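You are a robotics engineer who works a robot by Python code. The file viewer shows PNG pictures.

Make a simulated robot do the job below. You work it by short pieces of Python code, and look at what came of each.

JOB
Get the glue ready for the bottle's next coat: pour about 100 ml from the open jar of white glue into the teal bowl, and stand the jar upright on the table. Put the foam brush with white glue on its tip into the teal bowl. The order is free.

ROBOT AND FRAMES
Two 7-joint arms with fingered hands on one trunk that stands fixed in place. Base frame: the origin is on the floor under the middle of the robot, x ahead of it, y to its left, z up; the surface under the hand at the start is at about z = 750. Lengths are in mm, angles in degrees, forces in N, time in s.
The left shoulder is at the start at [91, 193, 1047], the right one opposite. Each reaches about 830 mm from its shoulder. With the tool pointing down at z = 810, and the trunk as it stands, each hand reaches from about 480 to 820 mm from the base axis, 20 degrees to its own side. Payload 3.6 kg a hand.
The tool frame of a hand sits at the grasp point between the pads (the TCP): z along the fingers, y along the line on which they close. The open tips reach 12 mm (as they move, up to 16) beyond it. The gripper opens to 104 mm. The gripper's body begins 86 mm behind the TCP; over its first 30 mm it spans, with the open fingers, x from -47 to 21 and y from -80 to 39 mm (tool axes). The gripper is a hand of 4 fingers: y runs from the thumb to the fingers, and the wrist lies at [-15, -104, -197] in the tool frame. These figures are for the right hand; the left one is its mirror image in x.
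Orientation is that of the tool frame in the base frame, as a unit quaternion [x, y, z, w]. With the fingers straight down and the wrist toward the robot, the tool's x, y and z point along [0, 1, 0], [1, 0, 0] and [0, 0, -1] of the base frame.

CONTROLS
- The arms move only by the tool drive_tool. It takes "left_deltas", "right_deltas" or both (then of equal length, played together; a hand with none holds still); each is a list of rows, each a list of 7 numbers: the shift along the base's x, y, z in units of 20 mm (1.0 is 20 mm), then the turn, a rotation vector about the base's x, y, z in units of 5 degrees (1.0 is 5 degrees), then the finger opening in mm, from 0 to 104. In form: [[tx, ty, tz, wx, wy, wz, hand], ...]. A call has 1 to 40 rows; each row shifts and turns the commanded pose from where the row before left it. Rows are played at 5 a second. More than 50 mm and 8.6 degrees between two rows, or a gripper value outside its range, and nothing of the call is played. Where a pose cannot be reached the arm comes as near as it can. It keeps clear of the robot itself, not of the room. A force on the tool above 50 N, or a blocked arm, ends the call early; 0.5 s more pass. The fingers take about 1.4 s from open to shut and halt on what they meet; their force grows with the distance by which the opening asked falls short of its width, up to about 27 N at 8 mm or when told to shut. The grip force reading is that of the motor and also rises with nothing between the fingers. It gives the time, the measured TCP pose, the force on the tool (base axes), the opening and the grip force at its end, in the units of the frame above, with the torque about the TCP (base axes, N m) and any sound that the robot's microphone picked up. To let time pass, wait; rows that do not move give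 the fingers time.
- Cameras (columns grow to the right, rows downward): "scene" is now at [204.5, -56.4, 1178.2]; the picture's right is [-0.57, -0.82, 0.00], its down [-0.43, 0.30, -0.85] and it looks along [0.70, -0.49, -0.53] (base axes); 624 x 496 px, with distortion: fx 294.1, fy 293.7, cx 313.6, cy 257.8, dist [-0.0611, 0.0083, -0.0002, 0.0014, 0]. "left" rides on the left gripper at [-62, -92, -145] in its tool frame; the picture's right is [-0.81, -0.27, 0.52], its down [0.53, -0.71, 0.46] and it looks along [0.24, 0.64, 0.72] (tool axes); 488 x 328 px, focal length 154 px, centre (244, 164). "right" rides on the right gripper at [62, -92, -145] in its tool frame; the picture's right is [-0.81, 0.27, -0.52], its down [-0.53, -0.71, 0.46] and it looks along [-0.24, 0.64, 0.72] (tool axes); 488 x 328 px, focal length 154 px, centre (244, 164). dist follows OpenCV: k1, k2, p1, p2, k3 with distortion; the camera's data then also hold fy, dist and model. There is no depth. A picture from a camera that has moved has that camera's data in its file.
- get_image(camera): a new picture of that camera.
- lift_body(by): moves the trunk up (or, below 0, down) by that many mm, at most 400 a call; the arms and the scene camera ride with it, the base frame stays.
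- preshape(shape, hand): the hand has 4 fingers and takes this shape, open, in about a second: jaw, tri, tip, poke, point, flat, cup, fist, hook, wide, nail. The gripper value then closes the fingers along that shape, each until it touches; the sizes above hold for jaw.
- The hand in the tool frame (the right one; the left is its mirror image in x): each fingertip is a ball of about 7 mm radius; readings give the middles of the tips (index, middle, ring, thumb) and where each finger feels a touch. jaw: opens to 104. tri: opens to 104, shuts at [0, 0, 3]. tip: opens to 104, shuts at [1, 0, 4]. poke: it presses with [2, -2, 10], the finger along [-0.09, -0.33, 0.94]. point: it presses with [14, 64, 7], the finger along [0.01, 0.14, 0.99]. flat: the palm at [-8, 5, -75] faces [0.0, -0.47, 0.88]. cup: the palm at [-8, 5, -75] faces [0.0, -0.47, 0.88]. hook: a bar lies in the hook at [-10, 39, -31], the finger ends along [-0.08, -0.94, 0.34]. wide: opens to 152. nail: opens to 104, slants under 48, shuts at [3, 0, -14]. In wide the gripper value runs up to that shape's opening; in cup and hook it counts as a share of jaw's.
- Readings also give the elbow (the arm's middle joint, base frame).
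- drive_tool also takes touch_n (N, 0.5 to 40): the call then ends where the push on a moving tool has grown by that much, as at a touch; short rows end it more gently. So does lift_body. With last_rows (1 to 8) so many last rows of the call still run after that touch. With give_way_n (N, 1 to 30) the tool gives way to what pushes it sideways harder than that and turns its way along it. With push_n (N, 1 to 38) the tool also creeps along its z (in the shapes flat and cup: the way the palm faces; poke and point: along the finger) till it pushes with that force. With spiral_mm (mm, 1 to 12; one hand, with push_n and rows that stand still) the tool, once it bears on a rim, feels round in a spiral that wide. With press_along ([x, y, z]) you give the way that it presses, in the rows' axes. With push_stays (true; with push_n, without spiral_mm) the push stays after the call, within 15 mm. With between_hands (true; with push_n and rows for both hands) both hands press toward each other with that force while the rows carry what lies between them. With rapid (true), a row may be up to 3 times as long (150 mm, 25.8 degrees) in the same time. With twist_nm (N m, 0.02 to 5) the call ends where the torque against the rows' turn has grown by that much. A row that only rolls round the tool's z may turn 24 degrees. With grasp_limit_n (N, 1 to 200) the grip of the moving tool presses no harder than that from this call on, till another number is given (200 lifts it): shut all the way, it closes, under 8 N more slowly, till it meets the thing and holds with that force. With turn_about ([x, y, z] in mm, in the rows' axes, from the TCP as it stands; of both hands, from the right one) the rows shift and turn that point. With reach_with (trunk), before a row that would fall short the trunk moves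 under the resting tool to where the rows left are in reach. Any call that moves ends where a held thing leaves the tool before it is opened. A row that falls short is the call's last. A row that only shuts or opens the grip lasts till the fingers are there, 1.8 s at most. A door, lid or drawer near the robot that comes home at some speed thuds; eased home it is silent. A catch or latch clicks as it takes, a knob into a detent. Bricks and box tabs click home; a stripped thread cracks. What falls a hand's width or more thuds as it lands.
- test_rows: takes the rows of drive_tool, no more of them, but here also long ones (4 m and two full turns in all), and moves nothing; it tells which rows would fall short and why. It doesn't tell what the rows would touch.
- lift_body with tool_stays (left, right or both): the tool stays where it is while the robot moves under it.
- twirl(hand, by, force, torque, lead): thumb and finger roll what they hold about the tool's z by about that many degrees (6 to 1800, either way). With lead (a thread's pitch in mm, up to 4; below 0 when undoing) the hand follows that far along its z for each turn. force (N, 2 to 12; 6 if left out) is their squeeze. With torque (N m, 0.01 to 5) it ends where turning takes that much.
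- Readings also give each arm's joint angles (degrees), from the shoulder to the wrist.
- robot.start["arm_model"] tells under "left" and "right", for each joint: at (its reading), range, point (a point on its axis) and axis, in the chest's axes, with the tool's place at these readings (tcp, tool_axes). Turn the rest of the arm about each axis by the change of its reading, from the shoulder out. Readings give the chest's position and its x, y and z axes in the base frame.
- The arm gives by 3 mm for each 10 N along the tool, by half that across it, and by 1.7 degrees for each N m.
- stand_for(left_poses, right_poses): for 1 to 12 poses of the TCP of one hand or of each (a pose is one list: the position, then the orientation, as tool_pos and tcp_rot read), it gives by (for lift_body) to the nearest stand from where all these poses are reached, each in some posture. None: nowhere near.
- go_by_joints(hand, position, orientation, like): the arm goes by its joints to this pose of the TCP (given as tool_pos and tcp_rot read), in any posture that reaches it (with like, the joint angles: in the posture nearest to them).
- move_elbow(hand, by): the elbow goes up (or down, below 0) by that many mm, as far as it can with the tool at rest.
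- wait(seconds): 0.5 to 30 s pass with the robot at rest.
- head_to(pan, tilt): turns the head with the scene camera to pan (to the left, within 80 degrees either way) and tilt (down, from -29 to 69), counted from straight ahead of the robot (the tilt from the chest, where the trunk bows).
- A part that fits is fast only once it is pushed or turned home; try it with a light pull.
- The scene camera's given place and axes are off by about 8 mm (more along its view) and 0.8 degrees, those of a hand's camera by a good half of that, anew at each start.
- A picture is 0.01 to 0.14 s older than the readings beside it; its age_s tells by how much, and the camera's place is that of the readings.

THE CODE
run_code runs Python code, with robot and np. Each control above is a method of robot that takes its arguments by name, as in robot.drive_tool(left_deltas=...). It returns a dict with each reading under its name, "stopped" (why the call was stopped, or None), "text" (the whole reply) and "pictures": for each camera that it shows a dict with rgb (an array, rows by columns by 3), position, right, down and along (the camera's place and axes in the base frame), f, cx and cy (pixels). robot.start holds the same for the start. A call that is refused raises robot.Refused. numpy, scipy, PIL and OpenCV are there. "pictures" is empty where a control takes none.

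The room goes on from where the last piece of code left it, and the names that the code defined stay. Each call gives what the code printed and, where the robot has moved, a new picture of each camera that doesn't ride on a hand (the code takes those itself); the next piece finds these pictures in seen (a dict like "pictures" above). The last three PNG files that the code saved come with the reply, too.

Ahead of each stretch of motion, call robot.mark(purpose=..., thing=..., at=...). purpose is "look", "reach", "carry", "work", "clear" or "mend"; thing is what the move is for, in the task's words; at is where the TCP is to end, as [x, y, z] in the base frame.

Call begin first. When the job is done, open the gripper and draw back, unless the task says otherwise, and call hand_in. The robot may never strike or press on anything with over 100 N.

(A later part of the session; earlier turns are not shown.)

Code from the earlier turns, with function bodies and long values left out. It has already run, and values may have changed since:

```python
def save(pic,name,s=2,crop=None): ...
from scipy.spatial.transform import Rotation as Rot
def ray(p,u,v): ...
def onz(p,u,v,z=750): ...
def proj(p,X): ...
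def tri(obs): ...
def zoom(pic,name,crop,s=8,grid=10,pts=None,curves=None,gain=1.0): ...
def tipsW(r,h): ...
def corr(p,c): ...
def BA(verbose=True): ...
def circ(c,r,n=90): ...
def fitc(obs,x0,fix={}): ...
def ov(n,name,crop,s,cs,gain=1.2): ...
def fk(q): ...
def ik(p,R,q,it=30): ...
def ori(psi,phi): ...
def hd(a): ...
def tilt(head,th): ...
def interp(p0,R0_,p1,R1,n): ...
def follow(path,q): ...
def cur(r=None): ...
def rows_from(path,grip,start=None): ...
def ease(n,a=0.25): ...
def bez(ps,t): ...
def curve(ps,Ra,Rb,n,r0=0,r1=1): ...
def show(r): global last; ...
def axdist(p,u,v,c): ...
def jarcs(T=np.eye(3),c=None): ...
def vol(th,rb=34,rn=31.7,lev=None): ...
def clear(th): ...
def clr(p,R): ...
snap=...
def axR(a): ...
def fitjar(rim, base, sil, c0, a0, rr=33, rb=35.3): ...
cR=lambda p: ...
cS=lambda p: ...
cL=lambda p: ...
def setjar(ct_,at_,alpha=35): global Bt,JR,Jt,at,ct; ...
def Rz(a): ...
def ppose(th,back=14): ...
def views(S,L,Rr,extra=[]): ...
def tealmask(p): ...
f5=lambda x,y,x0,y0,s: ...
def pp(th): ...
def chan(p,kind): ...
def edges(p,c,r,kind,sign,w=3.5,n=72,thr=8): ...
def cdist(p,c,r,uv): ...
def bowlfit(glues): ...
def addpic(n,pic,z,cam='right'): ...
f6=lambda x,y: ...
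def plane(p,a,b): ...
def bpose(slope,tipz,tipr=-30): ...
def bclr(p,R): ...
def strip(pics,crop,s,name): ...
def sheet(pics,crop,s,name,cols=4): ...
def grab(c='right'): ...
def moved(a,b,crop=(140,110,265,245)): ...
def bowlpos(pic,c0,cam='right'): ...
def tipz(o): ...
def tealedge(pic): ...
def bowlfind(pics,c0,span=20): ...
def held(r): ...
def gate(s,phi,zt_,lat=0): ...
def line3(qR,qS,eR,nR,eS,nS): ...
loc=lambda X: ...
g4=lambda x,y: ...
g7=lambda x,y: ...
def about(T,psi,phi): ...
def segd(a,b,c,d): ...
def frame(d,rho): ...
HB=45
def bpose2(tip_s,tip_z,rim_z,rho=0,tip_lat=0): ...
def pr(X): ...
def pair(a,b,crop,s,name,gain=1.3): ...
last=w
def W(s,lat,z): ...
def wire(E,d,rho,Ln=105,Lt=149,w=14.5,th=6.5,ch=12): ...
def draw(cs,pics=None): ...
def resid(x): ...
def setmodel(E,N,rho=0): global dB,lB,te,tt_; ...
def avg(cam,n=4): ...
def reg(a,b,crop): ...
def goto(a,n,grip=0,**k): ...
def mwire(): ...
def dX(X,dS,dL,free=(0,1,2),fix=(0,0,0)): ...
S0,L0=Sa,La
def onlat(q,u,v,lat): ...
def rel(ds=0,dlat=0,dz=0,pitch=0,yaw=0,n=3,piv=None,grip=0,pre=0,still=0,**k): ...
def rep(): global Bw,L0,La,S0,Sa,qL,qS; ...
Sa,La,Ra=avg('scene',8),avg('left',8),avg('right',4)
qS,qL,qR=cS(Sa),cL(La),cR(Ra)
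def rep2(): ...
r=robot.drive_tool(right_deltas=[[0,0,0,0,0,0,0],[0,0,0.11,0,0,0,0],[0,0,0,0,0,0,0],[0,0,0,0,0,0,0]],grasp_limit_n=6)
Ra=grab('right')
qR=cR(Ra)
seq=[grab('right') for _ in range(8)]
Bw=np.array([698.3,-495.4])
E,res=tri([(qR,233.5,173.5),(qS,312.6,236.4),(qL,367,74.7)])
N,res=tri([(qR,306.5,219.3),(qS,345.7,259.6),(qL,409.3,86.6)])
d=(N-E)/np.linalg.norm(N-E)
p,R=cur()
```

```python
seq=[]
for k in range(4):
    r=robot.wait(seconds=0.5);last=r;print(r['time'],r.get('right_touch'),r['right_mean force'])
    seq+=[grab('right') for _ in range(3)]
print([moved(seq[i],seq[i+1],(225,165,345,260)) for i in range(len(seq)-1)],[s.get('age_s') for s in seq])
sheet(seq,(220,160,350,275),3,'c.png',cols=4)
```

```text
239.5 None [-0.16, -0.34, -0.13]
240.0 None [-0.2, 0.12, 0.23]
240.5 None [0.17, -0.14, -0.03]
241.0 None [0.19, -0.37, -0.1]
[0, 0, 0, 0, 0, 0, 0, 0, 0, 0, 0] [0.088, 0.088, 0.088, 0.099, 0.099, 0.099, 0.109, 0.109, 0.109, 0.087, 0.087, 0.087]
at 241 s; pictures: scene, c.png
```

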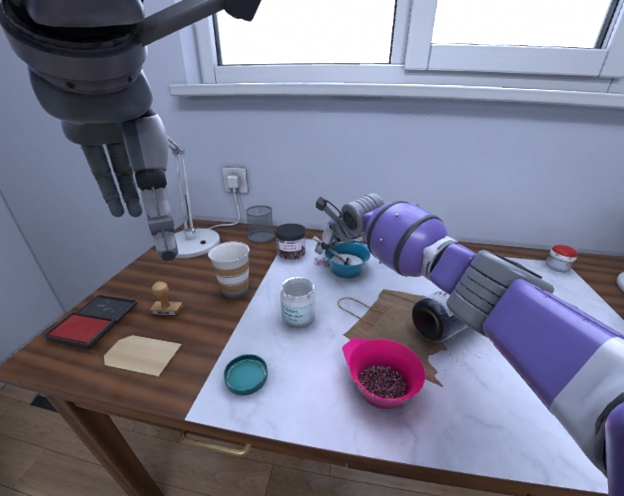

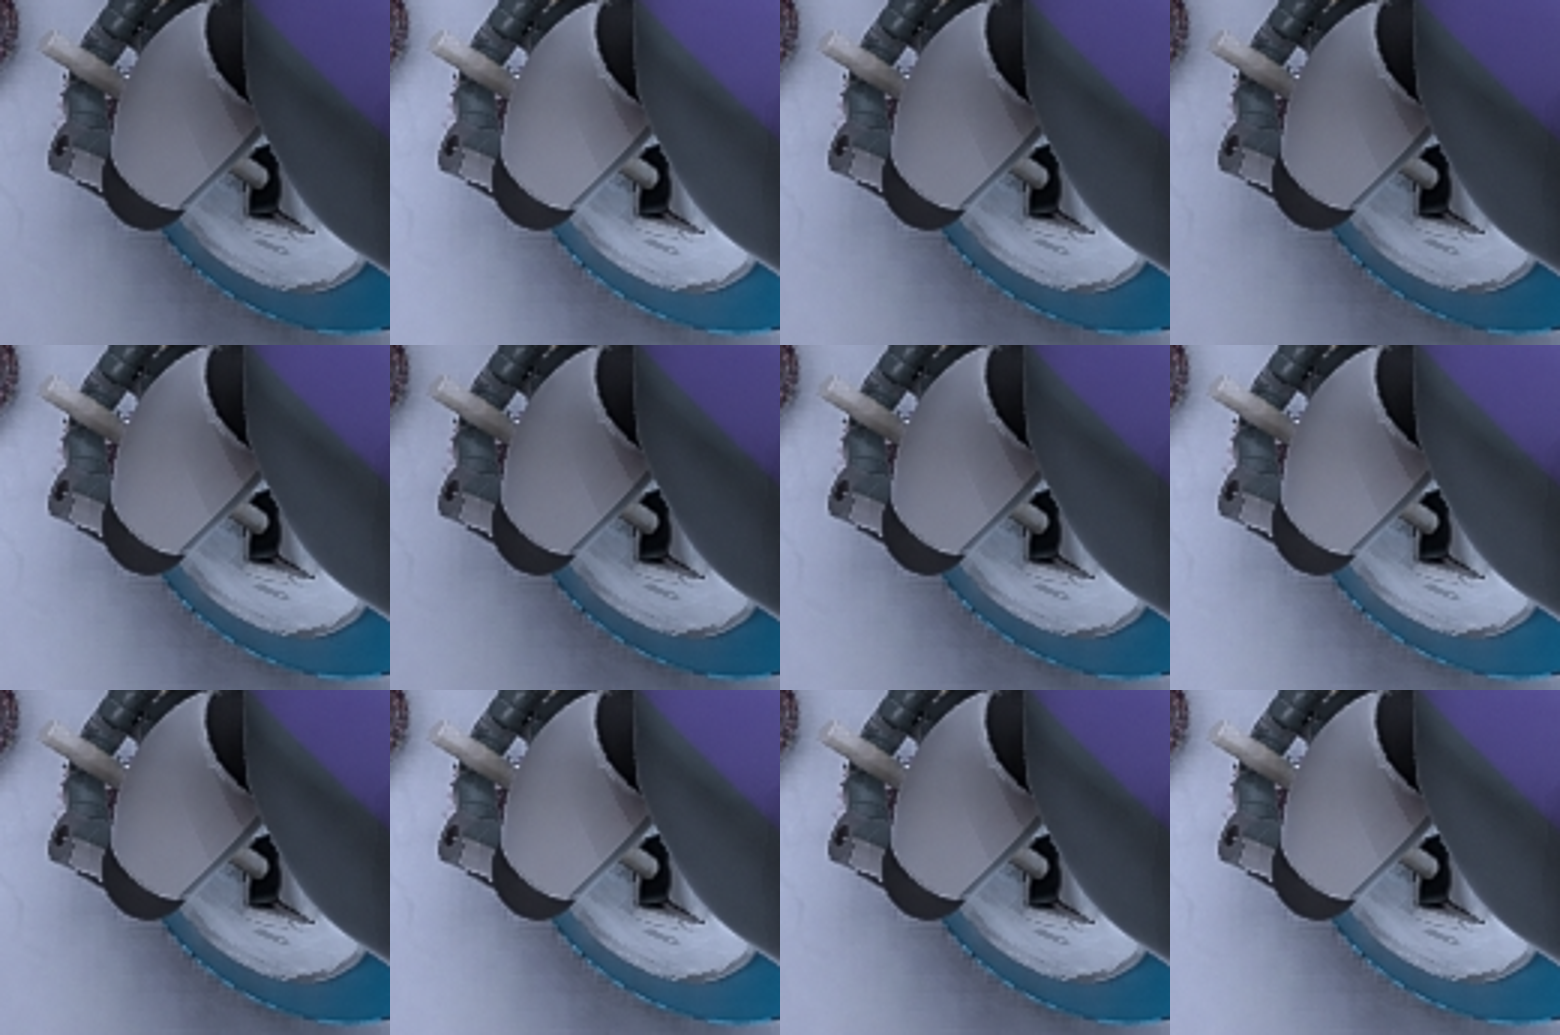

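```python
print(last['text'])
r0=last
p,R=cur();T=tipsW(last,'right');C=(T[0]+T[3])/2
print(loc(C),'rod in tool',(R.T@(E-p)).round(1),(R.T@(N-p)).round(1))
def swing(C,dC,pitch,yaw,n):
    p,R=cur();path=[]
    for t in ease(n):
        Q=(Rot.from_rotvec([0,0,np.radians(yaw*t)])*Rot.from_rotvec(-hd(HB-90)*np.radians(pitch*t))).as_matrix()
        path.append((C+(hd(HB)*dC[0]+hd(HB-90)*dC[1]+[0,0,dC[2]])*t+Q@(p-C),Q@R))
    return path
for pitch,yaw in ((20,12),(28,12),(20,0)):
    path=swing(C,(0,0,-4),pitch,yaw,20);print(path[-1][1][:,2].round(2),path[-1][0].round(1))
    print(robot.test_rows(right_deltas=rows_from(path,0))['text'][:400])
S,L,Rr=snap()
zoom(cS(S),'a.png',(304,222,352,262),24,gain=1.9);zoom(cL(L),'b.png',(360,58,418,98),20,gain=1.7)
```

```text
time: 241.0
left_tool_pos: [496.8, -62.1, 1073.3]
left_tcp_rot: [0.707, 0.707, -0.001, 0.0]
left_wrist_force: [-0.2, 0.1, -0.6]
left_mean force: [-0.11, -0.16, 0.24]
left_ft_torque: [0.04, 0.0, -0.04]
left_grip_width: 103.6
left_finger_force: 0.0
left_shape: jaw
left_fingertips: [[-5.5, 58.4, 3.3], [11.4, 58.8, 3.8], [28.1, 60.1, -0.2], [0.3, -58.9, 1.3]]
left_joint angles: [151.5, 11.9, -77.7, 95.9, -99.7, 100.9, -98.1]
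left_elbow: [365.7, 228.8, 1191.0]
right_tool_pos: [753.2, -436.2, 800.5]
right_tcp_rot: [0.898, 0.34, 0.26, -0.099]
right_wrist_force: [0.9, -0.5, 0.0]
right_mean force: [0.19, -0.37, -0.1]
right_ft_torque: [0.04, 0.0, -0.01]
right_grip_width: 0.0
right_finger_force: 5.5
right_shape: nail
right_fingertips: [[3.7, 4.4, -15.2], [-9.1, -3.4, -59.0], [-25.2, -4.0, -65.8], [3.1, -6.8, -18.1]]
right_joint angles: [98.8, 45.2, -49.7, 50.1, 51.9, -46.7, 61.2]
right_elbow: [310.3, -395.6, 959.0]
trunk travel left (down, up): [-276.0, 260.0]
chest position: [74.3, 0.6, 1058.9]
chest axes: [[0.8145, 0.0, -0.5802], [0.0, 1.0, 0.0], [0.5802, 0.0, 0.8145]]
head pan, tilt: [-35.0, 31.9]
[ 74.7  -4.6 816.4] rod in tool [ 31.9  -3.9 -30.7] [-73.9  -2.1 -29.6]
[ 0.14  0.16 -0.98] [ 749.3 -440.   795.4]
rows 20 max mm 0.5 deg 1.5
every row is in reach
right fingertips at the last pose, as now bent (base frame): [[753.0, -443.0, 812.0], [734.0, -456.0, 852.0], [722.0, -470.0, 854.0], [744.0, -437.0, 814.0]]
[ 0.07  0.05 -1.  ] [ 748.  -442.   795.6]
rows 20 max mm 0.6 deg 1.9
every row is in reach
right fingertips at the last pose, as now bent (base frame): [[753.0, -443.0, 812.0], [737.0, -451.0, 855.0], [726.0, -465.0, 859.0], [744.0, -437.0, 813.0]]
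[ 0.17  0.13 -0.98] [ 749.1 -440.3  795.4]
rows 20 max mm 0.5 deg 1.3
every row is in reach
right fingertips at the last pose, as now bent (base frame): [[753.0, -444.0, 812.0], [731.0, -453.0, 852.0], [717.0, -464.0, 854.0], [744.0, -437.0, 814.0]]
at 241 s; pictures: scene, a.png, b.png
```

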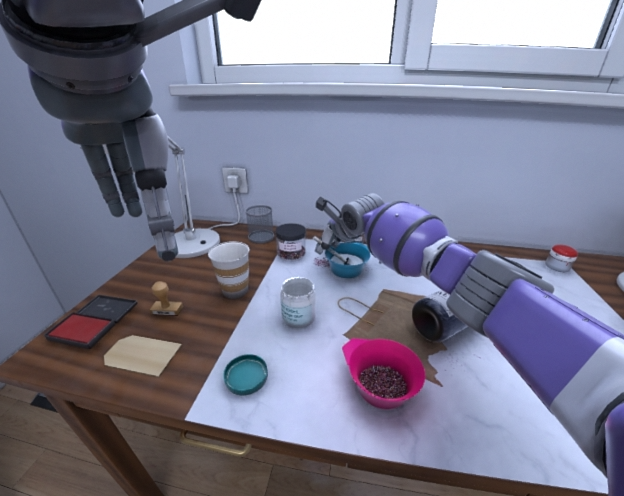

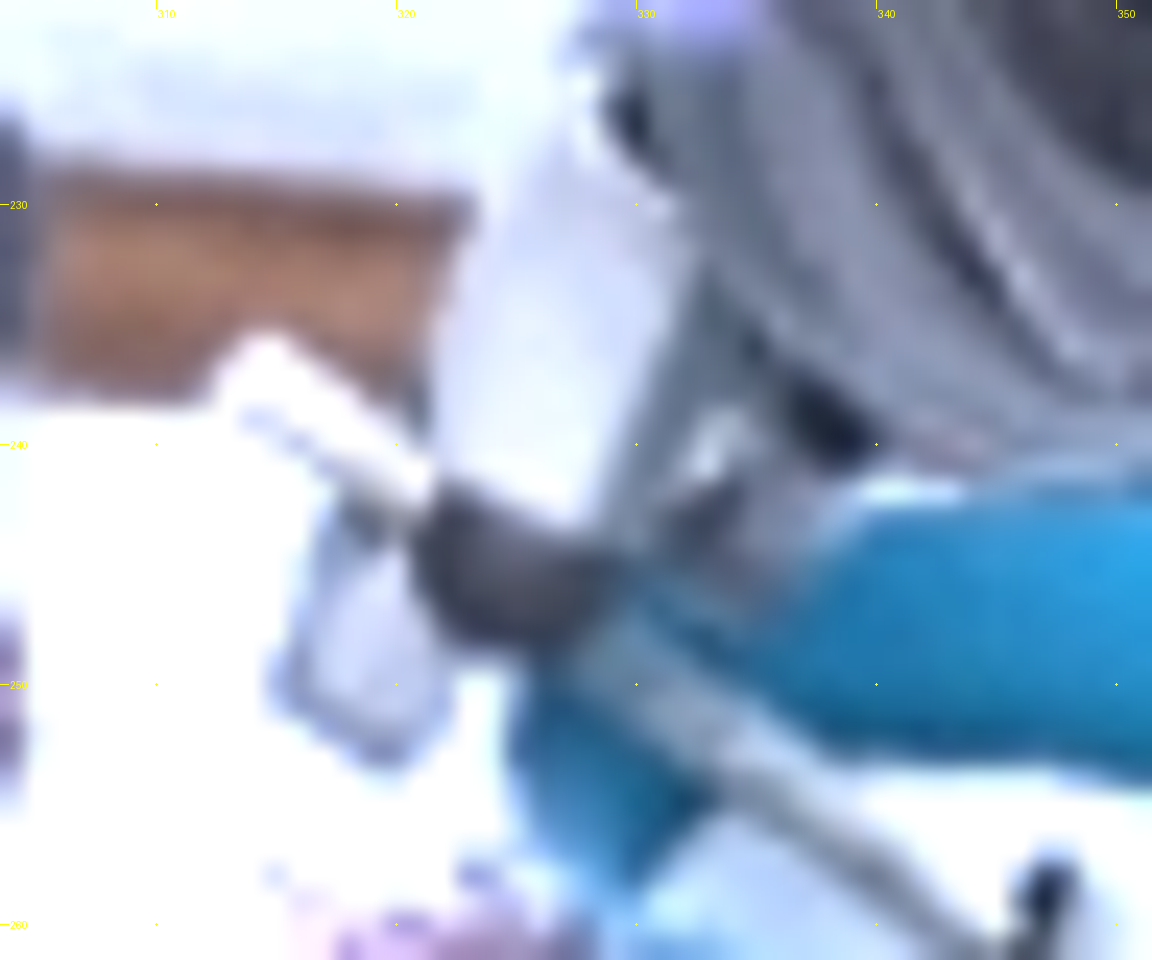

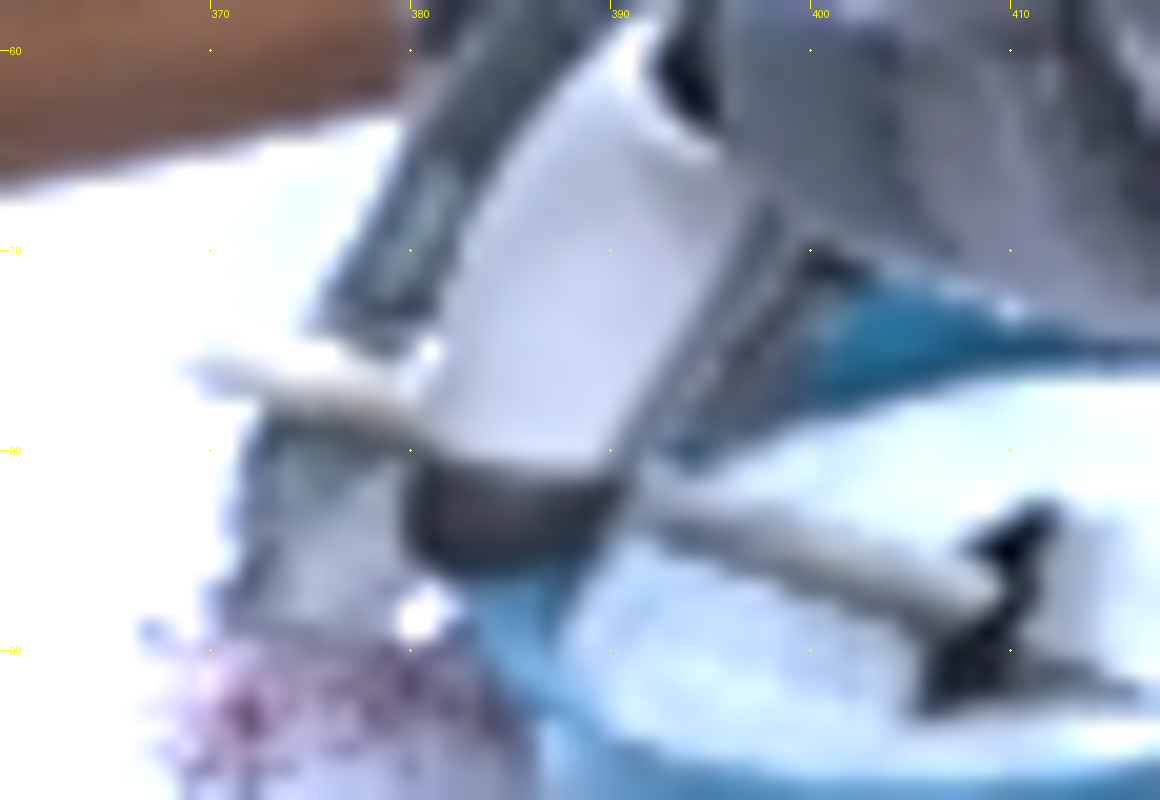

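```python
def still(n=3):
    global last
    seq=[grab('right')]
    for k in range(n):
        last=robot.wait(seconds=0.5);seq.append(grab('right'));print(last['time'],last.get('right_touch'),last['right_mean force'])
    print('changed px',[moved(seq[i],seq[i+1],(215,150,345,260)) for i in range(n)])
    return seq
def look():
    global Sa,La,Ra,qS,qL,qR,S0,L0
    S0,L0=Sa,La
    Sa,La,Ra=avg('scene',2),avg('left',2),grab('right');qS,qL,qR=cS(Sa),cL(La),cR(Ra)
    zoom(qS,'a.png',(304,228,376,282),15,gain=1.4);zoom(qL,'b.png',(358,60,456,110),11,gain=1.3)
    zoom(qR,'c.png',(210,150,380,290),6,gain=1.3)
Sa,La=avg('scene',2),avg('left',2)
path=swing(C,(0,0,-3.5),20,10,24)
robot.mark(purpose='mend',thing='foam brush with white glue on its tip',at=[float(x) for x in path[-1][0]])
r=robot.drive_tool(right_deltas=rows_from(path,0));show(r)
seq=[grab('right') for _ in range(5)];print([moved(seq[i],seq[i+1],(215,150,345,260)) for i in range(4)],[s['age_s'] for s in seq])
look();print([loc(t) for t in tipsW(last,'right')])
```

```text
rows 24 max mm 0.4 deg 1.2
{'stopped': 'stopped in row 2 (right hand): the held thing left the tool; the commanded pose is now the measured one', 'time': 241.7, 'right_tool_pos': [753.2, -436.2, 800.5], 'right_tcp_rot': [0.898, 0.34, 0.26, -0.099], 'right_wrist_force': [-0.8, -1.3, 0.2], 'right_ft_torque': [-0.01, -0.01, -0.01], 'right_grip_width': 0.0, 'right_finger_force': 6.1, 'right_shape': 'nail', 'right_fingertips': [[3.7, 4.4, -15.2], [-9.1, -3.4, -59.0], [-25.2, -4.0, -65.8], [3.1, -6.8, -18.1]], 'right_joint angles': [98.8, 45.2, -49.7, 50.1, 51.9, -46.7, 61.2], 'right_elbow': [310.3, -395.6, 959.0], 'chest position': [74.3, 0.6, 1058.9]}
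["right joints allow a turn about the tool's z of: [40.0, -20.0]", 'stopped in row 2 (right hand): the held thing left the tool; the commanded pose is now the measured one']
[0, 0, 0, 0] [0.101, 0.101, 0.101, 0.101, 0.101]
[array([ 75.4,   1.1, 815.3]), array([ 41.7,  -8.8, 845.5]), array([ 24.6, -10.4, 842.6]), array([ 74.1, -10.2, 817.5])]
at 242 s; pictures: scene, a.png, b.png, c.png
```

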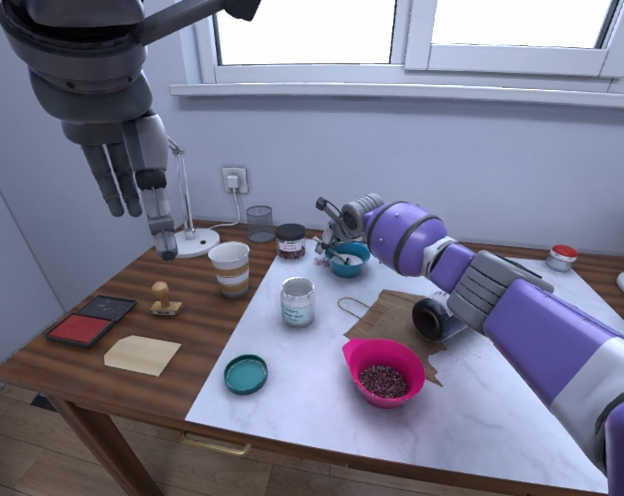

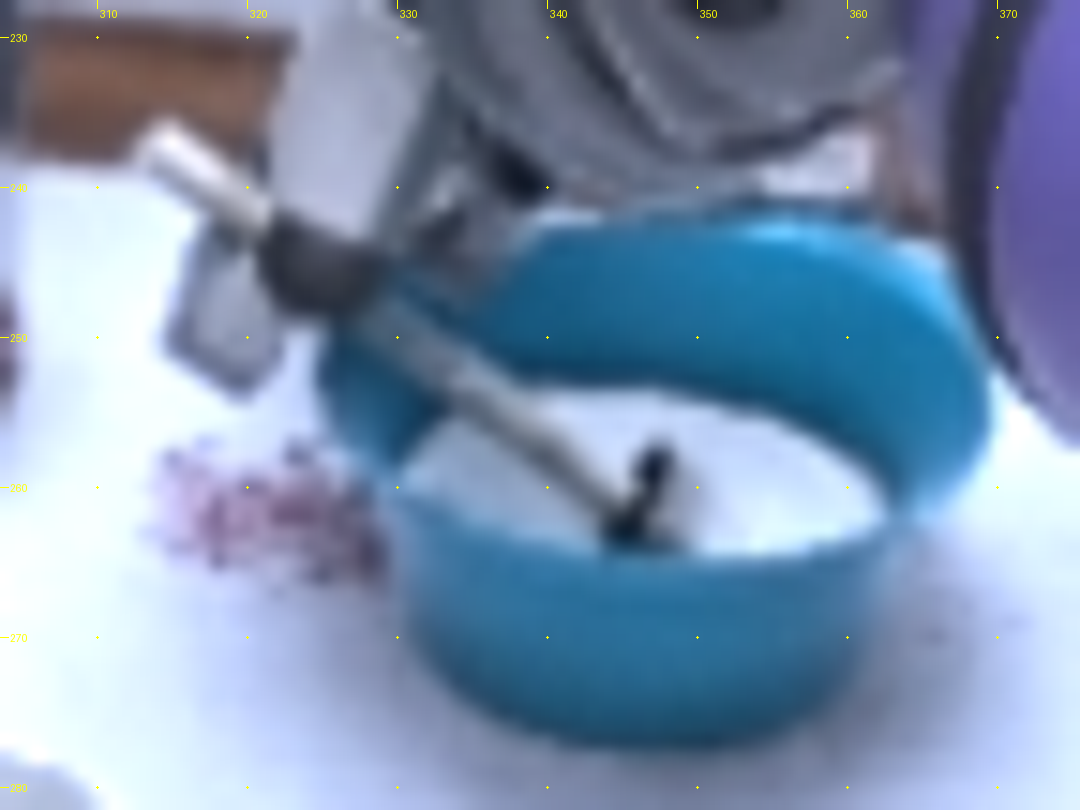

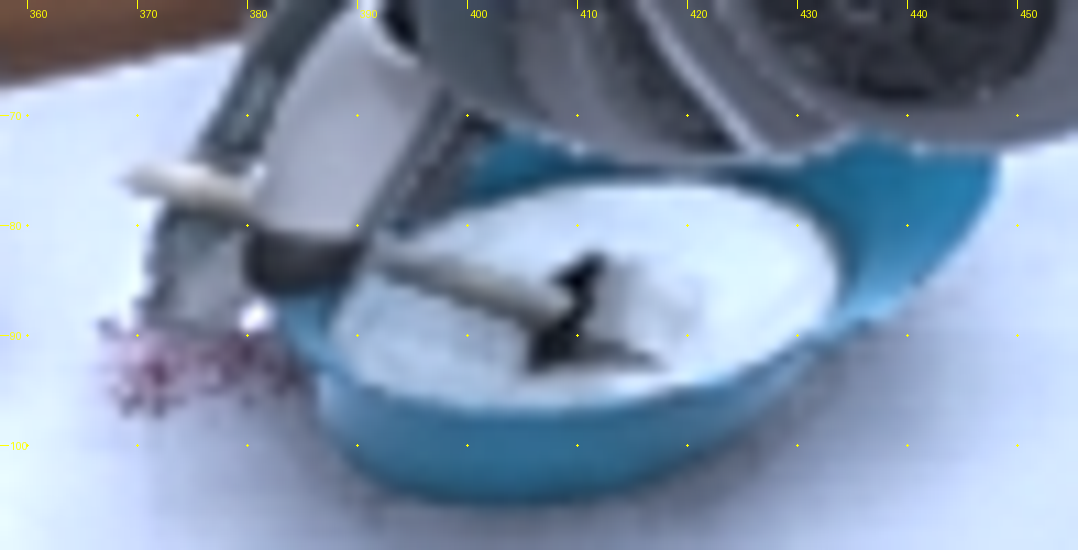

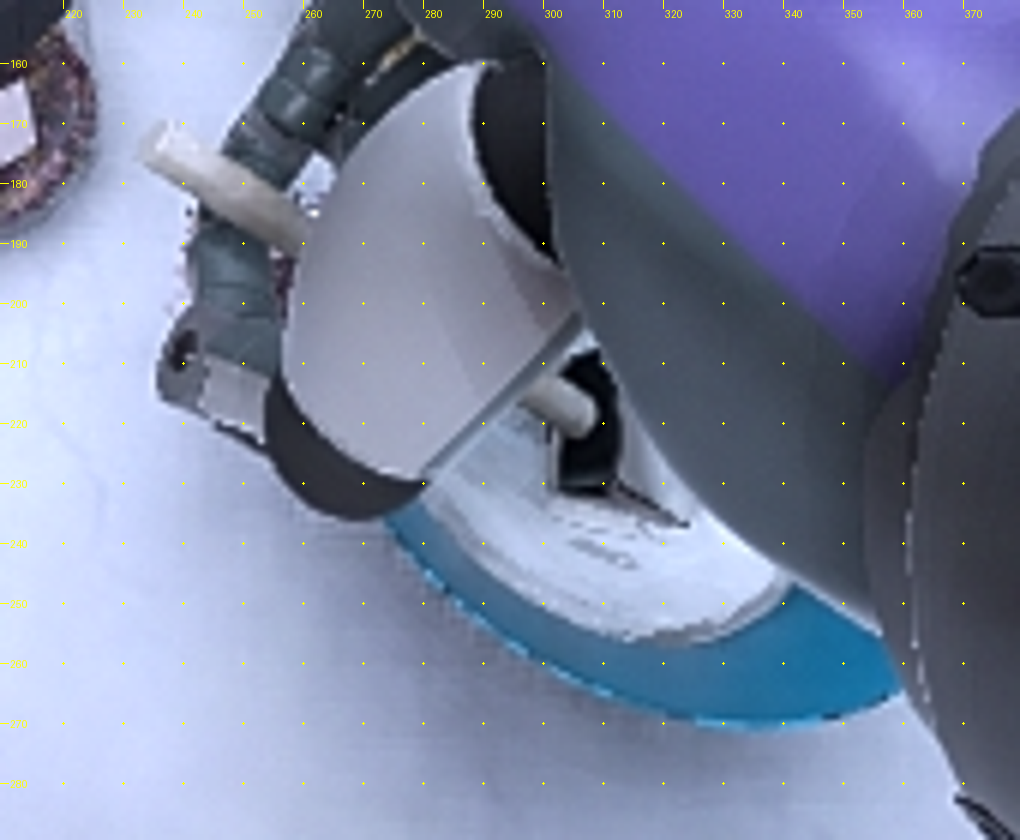

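```python
path=swing(C,(0,0,-3.5),20,10,24)
robot.mark(purpose='mend',thing='foam brush with white glue on its tip',at=[float(x) for x in path[-1][0]])
r=robot.drive_tool(right_deltas=rows_from(path,0));show(r)
seq=[grab('right') for _ in range(5)];print([moved(seq[i],seq[i+1],(215,150,345,260)) for i in range(4)],[s['age_s'] for s in seq])
look();print([loc(t) for t in tipsW(last,'right')])
```

```text
rows 24 max mm 0.4 deg 1.2
{'stopped': None, 'time': 246.8, 'right_tool_pos': [750.8, -440.8, 797.3], 'right_tcp_rot': [0.893, 0.436, 0.102, -0.039], 'right_wrist_force': [1.1, -0.9, -0.2], 'right_ft_torque': [0.0, -0.01, 0.01], 'right_grip_width': 0.0, 'right_finger_force': 5.8, 'right_shape': 'nail', 'right_fingertips': [[3.7, 4.4, -15.2], [-9.1, -3.4, -59.0], [-25.2, -4.0, -65.8], [3.1, -6.8, -18.1]], 'right_joint angles': [108.2, 37.5, -55.4, 36.4, 49.9, -54.7, 40.3], 'right_elbow': [345.4, -361.6, 989.0], 'chest position': [74.3, 0.6, 1058.9]}
["right joints allow a turn about the tool's z of: [20.0, -30.0]"]
[19, 0, 0, 0] [0.11, 0.1, 0.09, 0.09, 0.09]
[array([ 76.5,   2.5, 813. ]), array([ 53.7,  -3.3, 852.9]), array([ 36.6,  -1.9, 856. ]), array([ 74. ,  -8.5, 815.5])]
at 247 s; pictures: scene, a.png, b.png, c.png
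```

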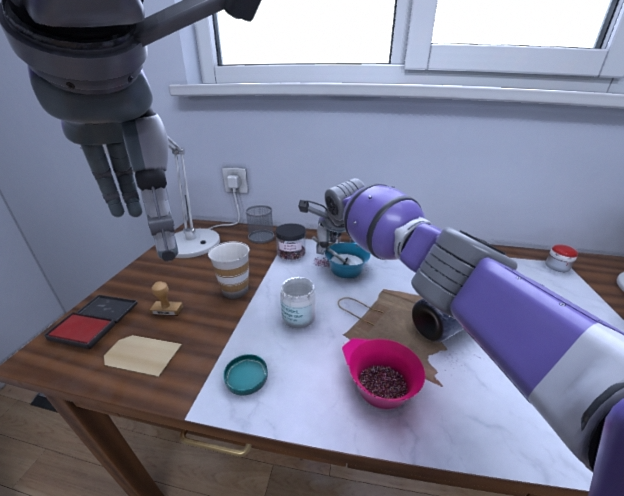

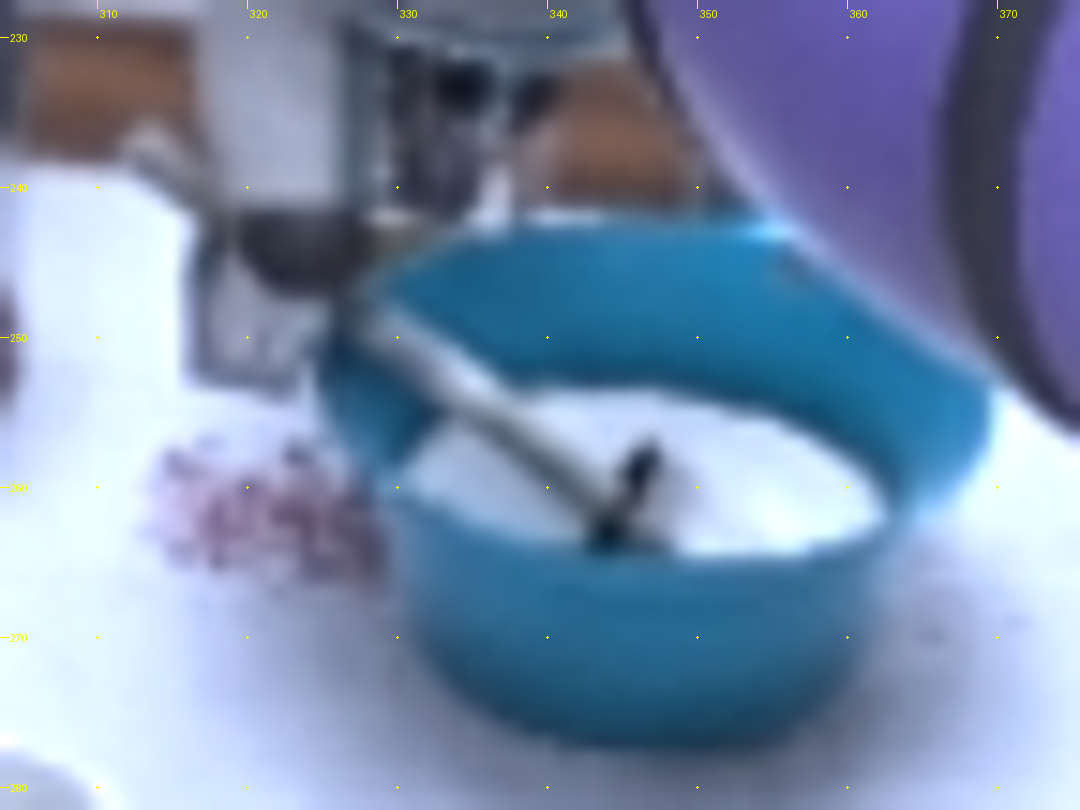

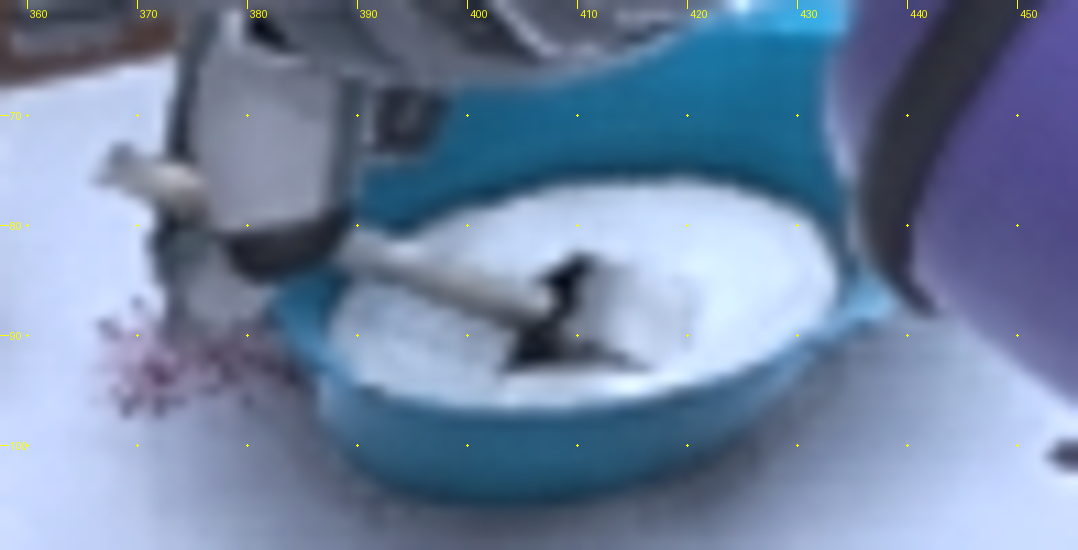

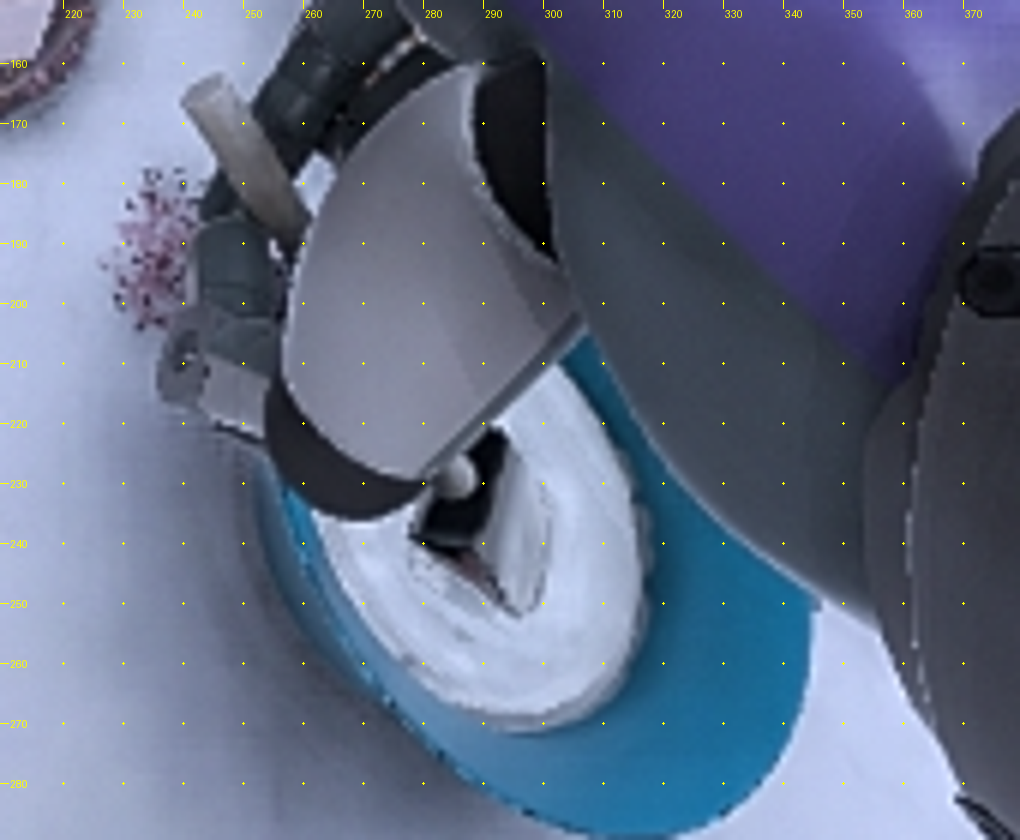

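```python
E,res=tri([(qR,242.6,163.8),(qS,312.2,237),(qL,366.5,74.8)]);print('end',loc(E),res)
N,res=tri([(qR,285.5,229),(qS,344.6,261.3),(qL,407.8,88)]);print('neck',loc(N),res,np.linalg.norm(E-N))
d=(N-E)/np.linalg.norm(N-E);print('slant',np.degrees(np.arcsin(-d[2])),'tip',loc(E+149*d),[loc(E+t*d) for t in (20,30,40,50)])
print(bowlpos(Ra,Bw),Bw)
p,R=cur();print('rod in tool',(R.T@(E-p)).round(1),(R.T@(N-p)).round(1))
# thumb and knuckle low points
for nm,s_,l_ in [('thumb low',(322,253.6),(379,88.8)),('thumb low2',(317,252.8),(373,88.8))]:
    print(nm,loc(tri([(qS,*s_),(qL,*l_)])[0]),[loc(onlat(qS,*s_,la)) for la in (-20,-30,-40)])
draw(wire(E,d,0),(Sa,La,Ra))
```

```text
end [ 93.9   4.5 836.2] [array([-1. , -0.8]), array([-0. , -0.2]), array([0.6, 0.1])]
neck [  3.8  -4.2 777.9] [array([-0.7,  0.1]), array([ 0.5, -0.3]), array([-0.3,  0.2])] 107.7048451194456
slant 32.7684677093984 tip [-30.8  -7.5 755.5] [array([ 77.2,   2.9, 825.4]), array([ 68.8,   2.1, 820. ]), array([ 60.4,   1.2, 814.5]), array([ 52.1,   0.4, 809.1])]
(array([ 695. , -496.7]), 27) [ 698.3 -495.4]
rod in tool [ 25.3   8.9 -34.1] [-73.6 -11.8   3.3]
thumb low [ 63.4 -18.8 802.4] [array([ 63.5, -20. , 802.9]), array([ 62.1, -30. , 808.9]), array([ 60.7, -40. , 814.8])]
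thumb low2 [ 77.1 -13.5 800.2] [array([ 76.5, -20. , 803.9]), array([ 74.9, -30. , 809.8]), array([ 73.4, -40. , 815.7])]
at 247 s; pictures: a.png, b.png, c.png
```

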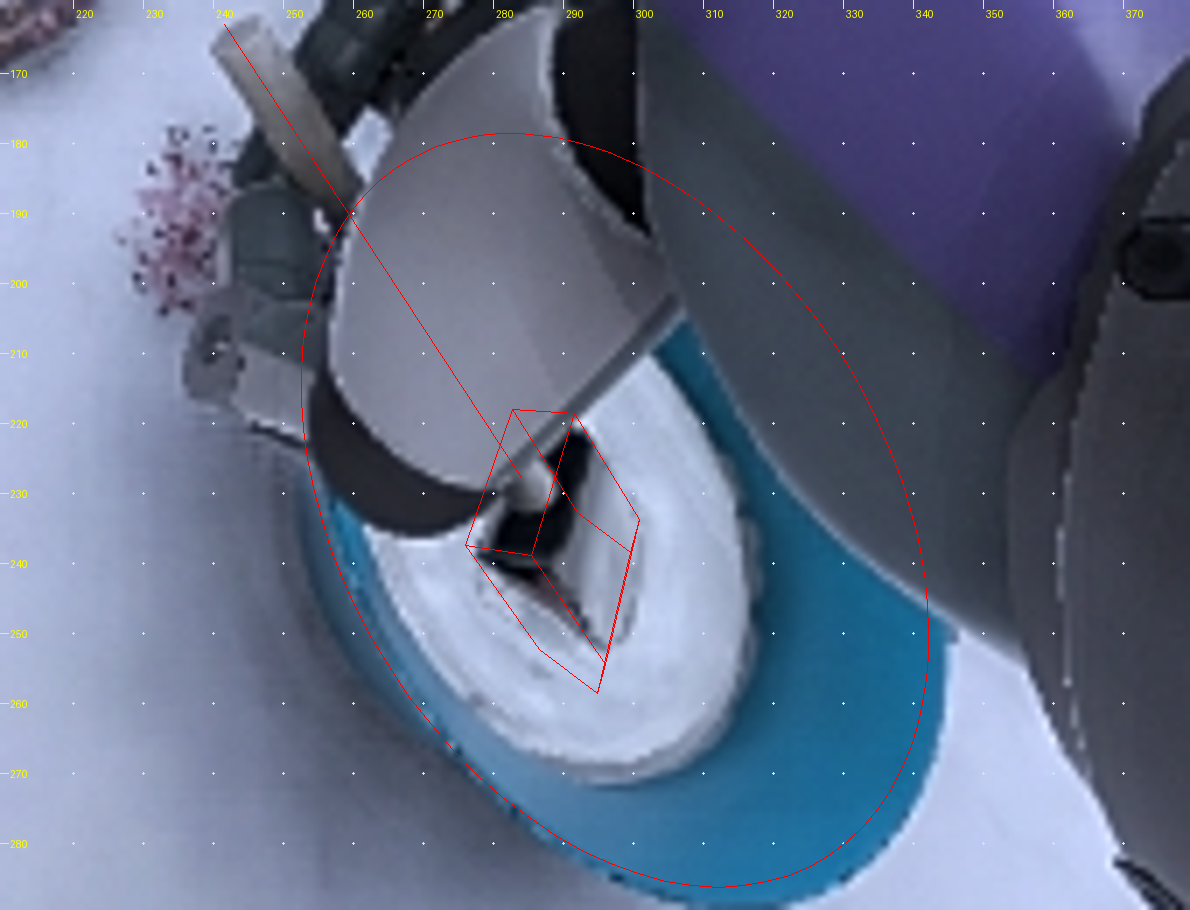

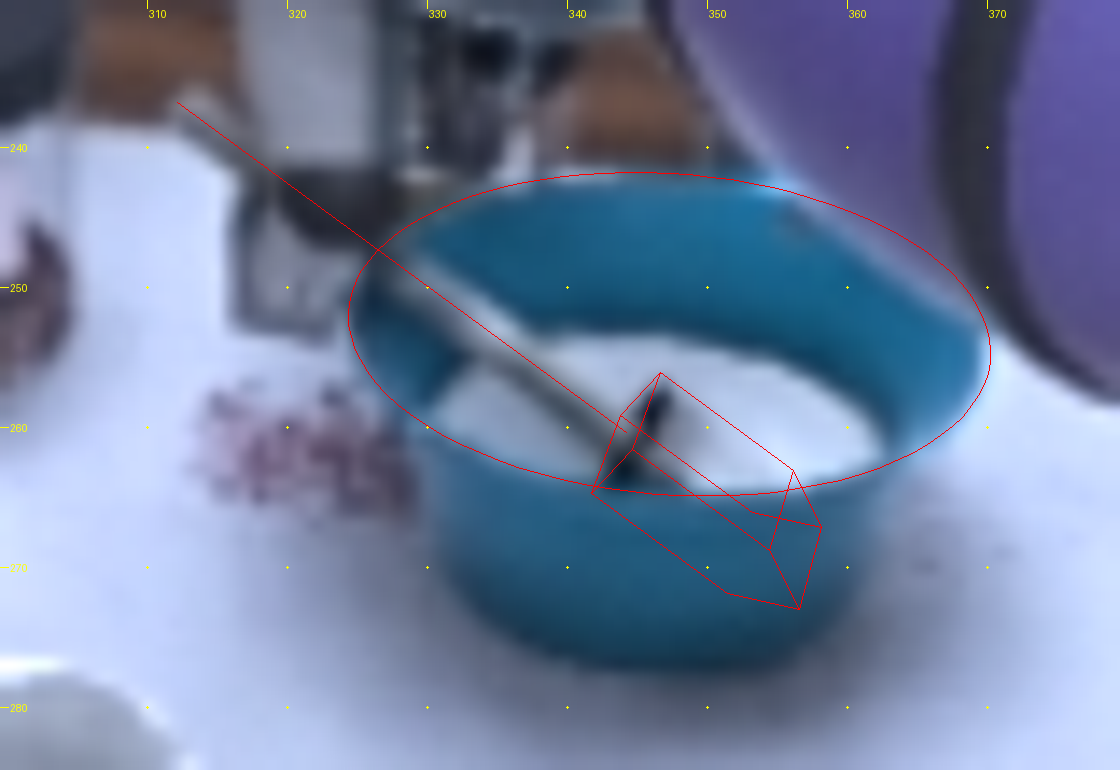

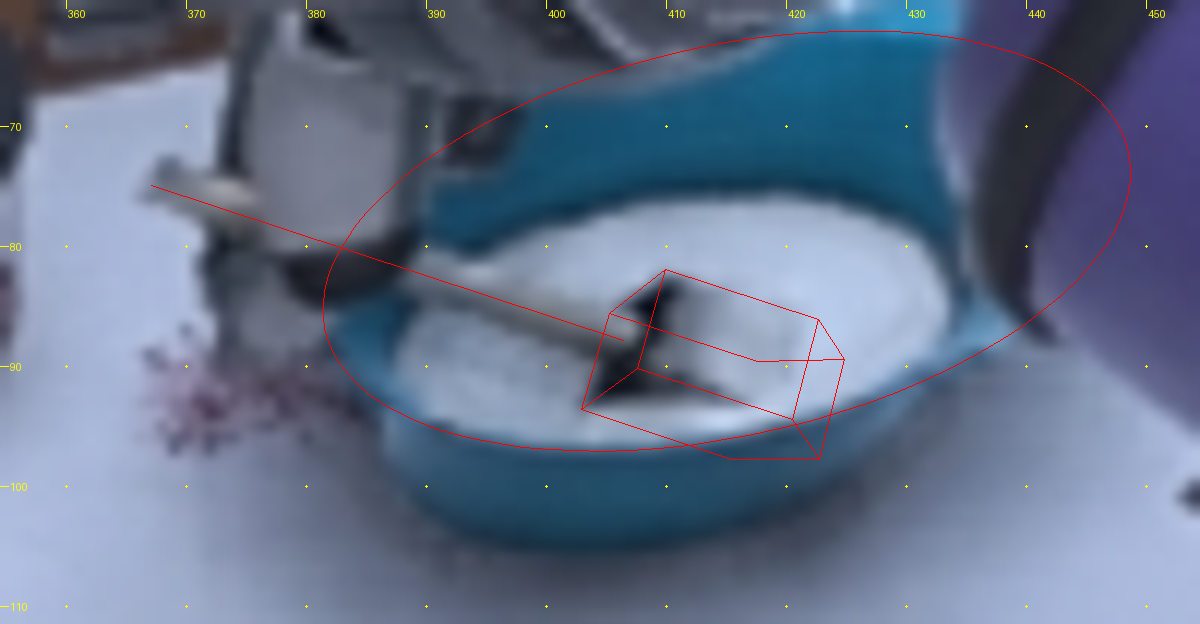

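```python
p,R=cur();T=tipsW(last,'right');C=(T[0]+T[3])/2
path=swing(C,(3.2,0,-7.5),0,0,20)
robot.mark(purpose='mend',thing='foam brush with white glue on its tip',at=[float(x) for x in path[-1][0]])
r=robot.drive_tool(right_deltas=rows_from(path,0));show(r)
seq=[grab('right') for _ in range(5)];print([moved(seq[i],seq[i+1],(215,150,345,260)) for i in range(4)],[s['age_s'] for s in seq])
look();print([loc(t) for t in tipsW(last,'right')])
```

```text
rows 20 max mm 0.5 deg 0.0
{'stopped': None, 'time': 251.1, 'right_tool_pos': [751.7, -439.3, 789.0], 'right_tcp_rot': [0.894, 0.436, 0.101, -0.038], 'right_wrist_force': [0.2, -0.2, -0.2], 'right_ft_torque': [0.01, 0.03, 0.02], 'right_grip_width': 0.0, 'right_finger_force': 6.1, 'right_shape': 'nail', 'right_fingertips': [[3.7, 4.4, -15.2], [-9.1, -3.4, -59.0], [-25.2, -4.0, -65.8], [3.1, -6.8, -18.1]], 'right_joint angles': [108.0, 36.5, -55.3, 34.6, 49.8, -53.5, 39.7], 'right_elbow': [347.4, -360.3, 984.8], 'chest position': [74.3, 0.6, 1058.9]}
["right joints allow a turn about the tool's z of: [20.0, -20.0]"]
[848, 56, 97, 110] [0.1, 0.08, 0.104, 0.094, 0.084]
[array([ 78.3,   2.1, 804.7]), array([ 55.6,  -3.8, 844.6]), array([ 38.4,  -2.4, 847.8]), array([ 75.7,  -8.9, 807.2])]
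at 252 s; pictures: scene, a.png, b.png, c.png
```

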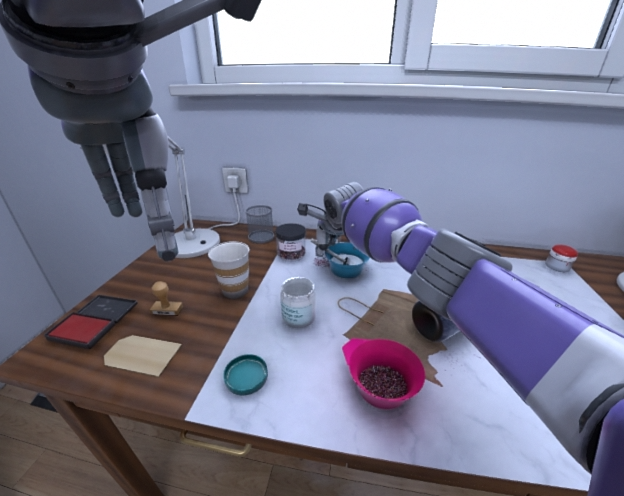

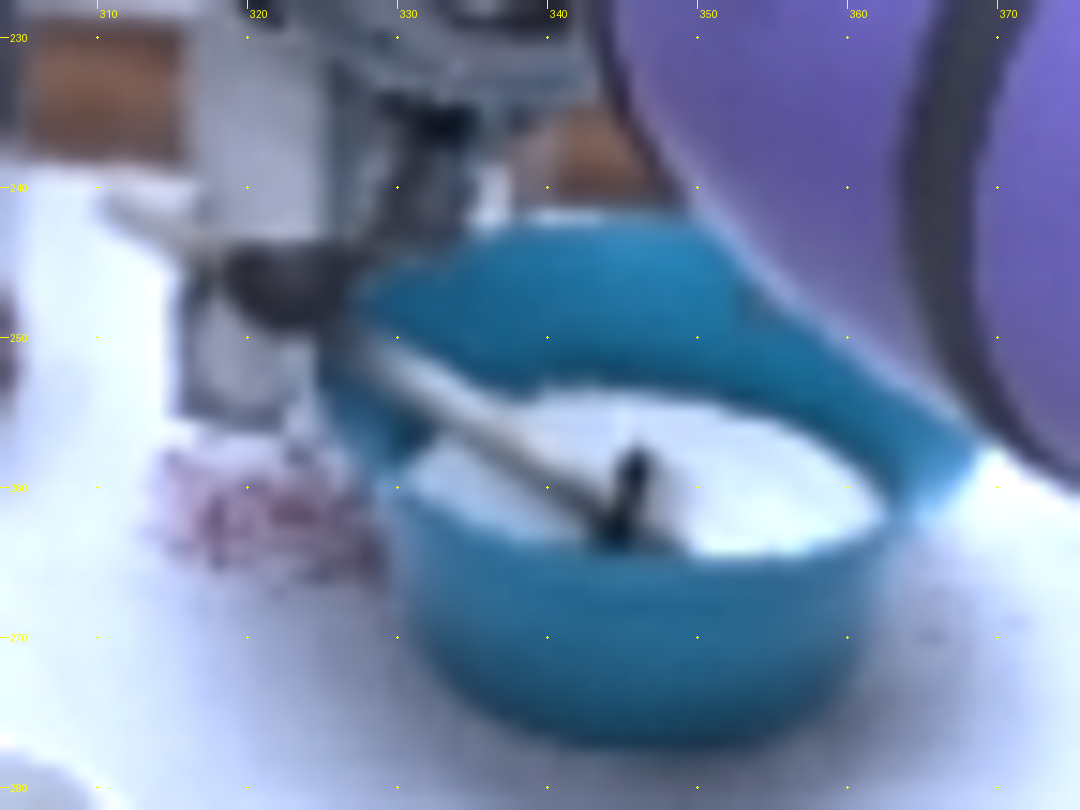

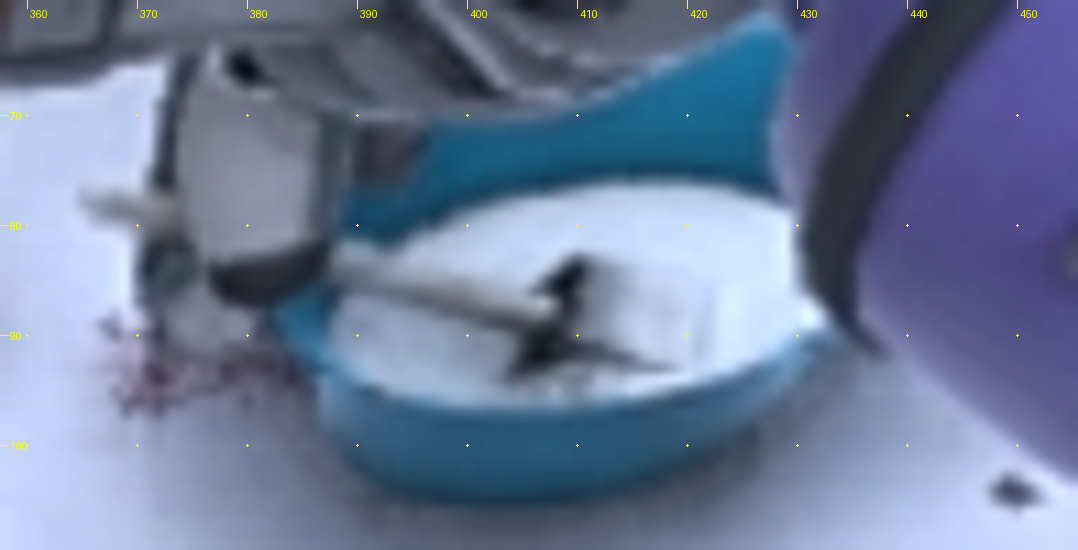

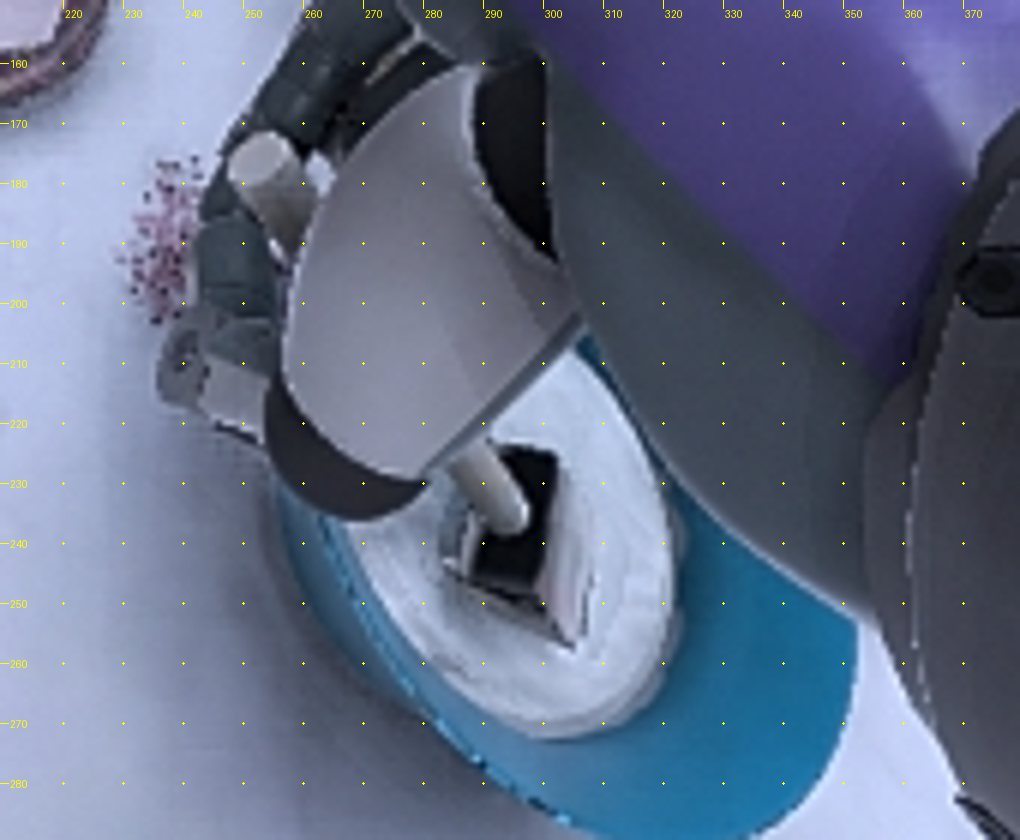

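```python
seq0=seq+[Ra]
seq=[];sS=[]
for k in range(3):
    last=robot.wait(seconds=0.5);print(last['time'],last.get('right_touch'),last['right_mean force'])
    seq+=[grab('right'),grab('right')];sS+=[grab('scene')]
al=seq0+seq
print([moved(al[i],al[i+1],(215,150,345,280)) for i in range(len(al)-1)])
sheet(al,(225,150,335,280),3,'c.png',cols=4);sheet(sS,(304,228,376,282),6,'b.png',cols=3)
```

```text
255.0 None [0.19, -0.48, -0.21]
255.9 None [-0.21, 0.18, 0.32]
256.7 None [-0.05, 0.27, 0.08]
[879, 67, 94, 108, 1491, 1284, 740, 1540, 1739, 1153, 698]
at 257 s; pictures: scene, c.png, b.png
```

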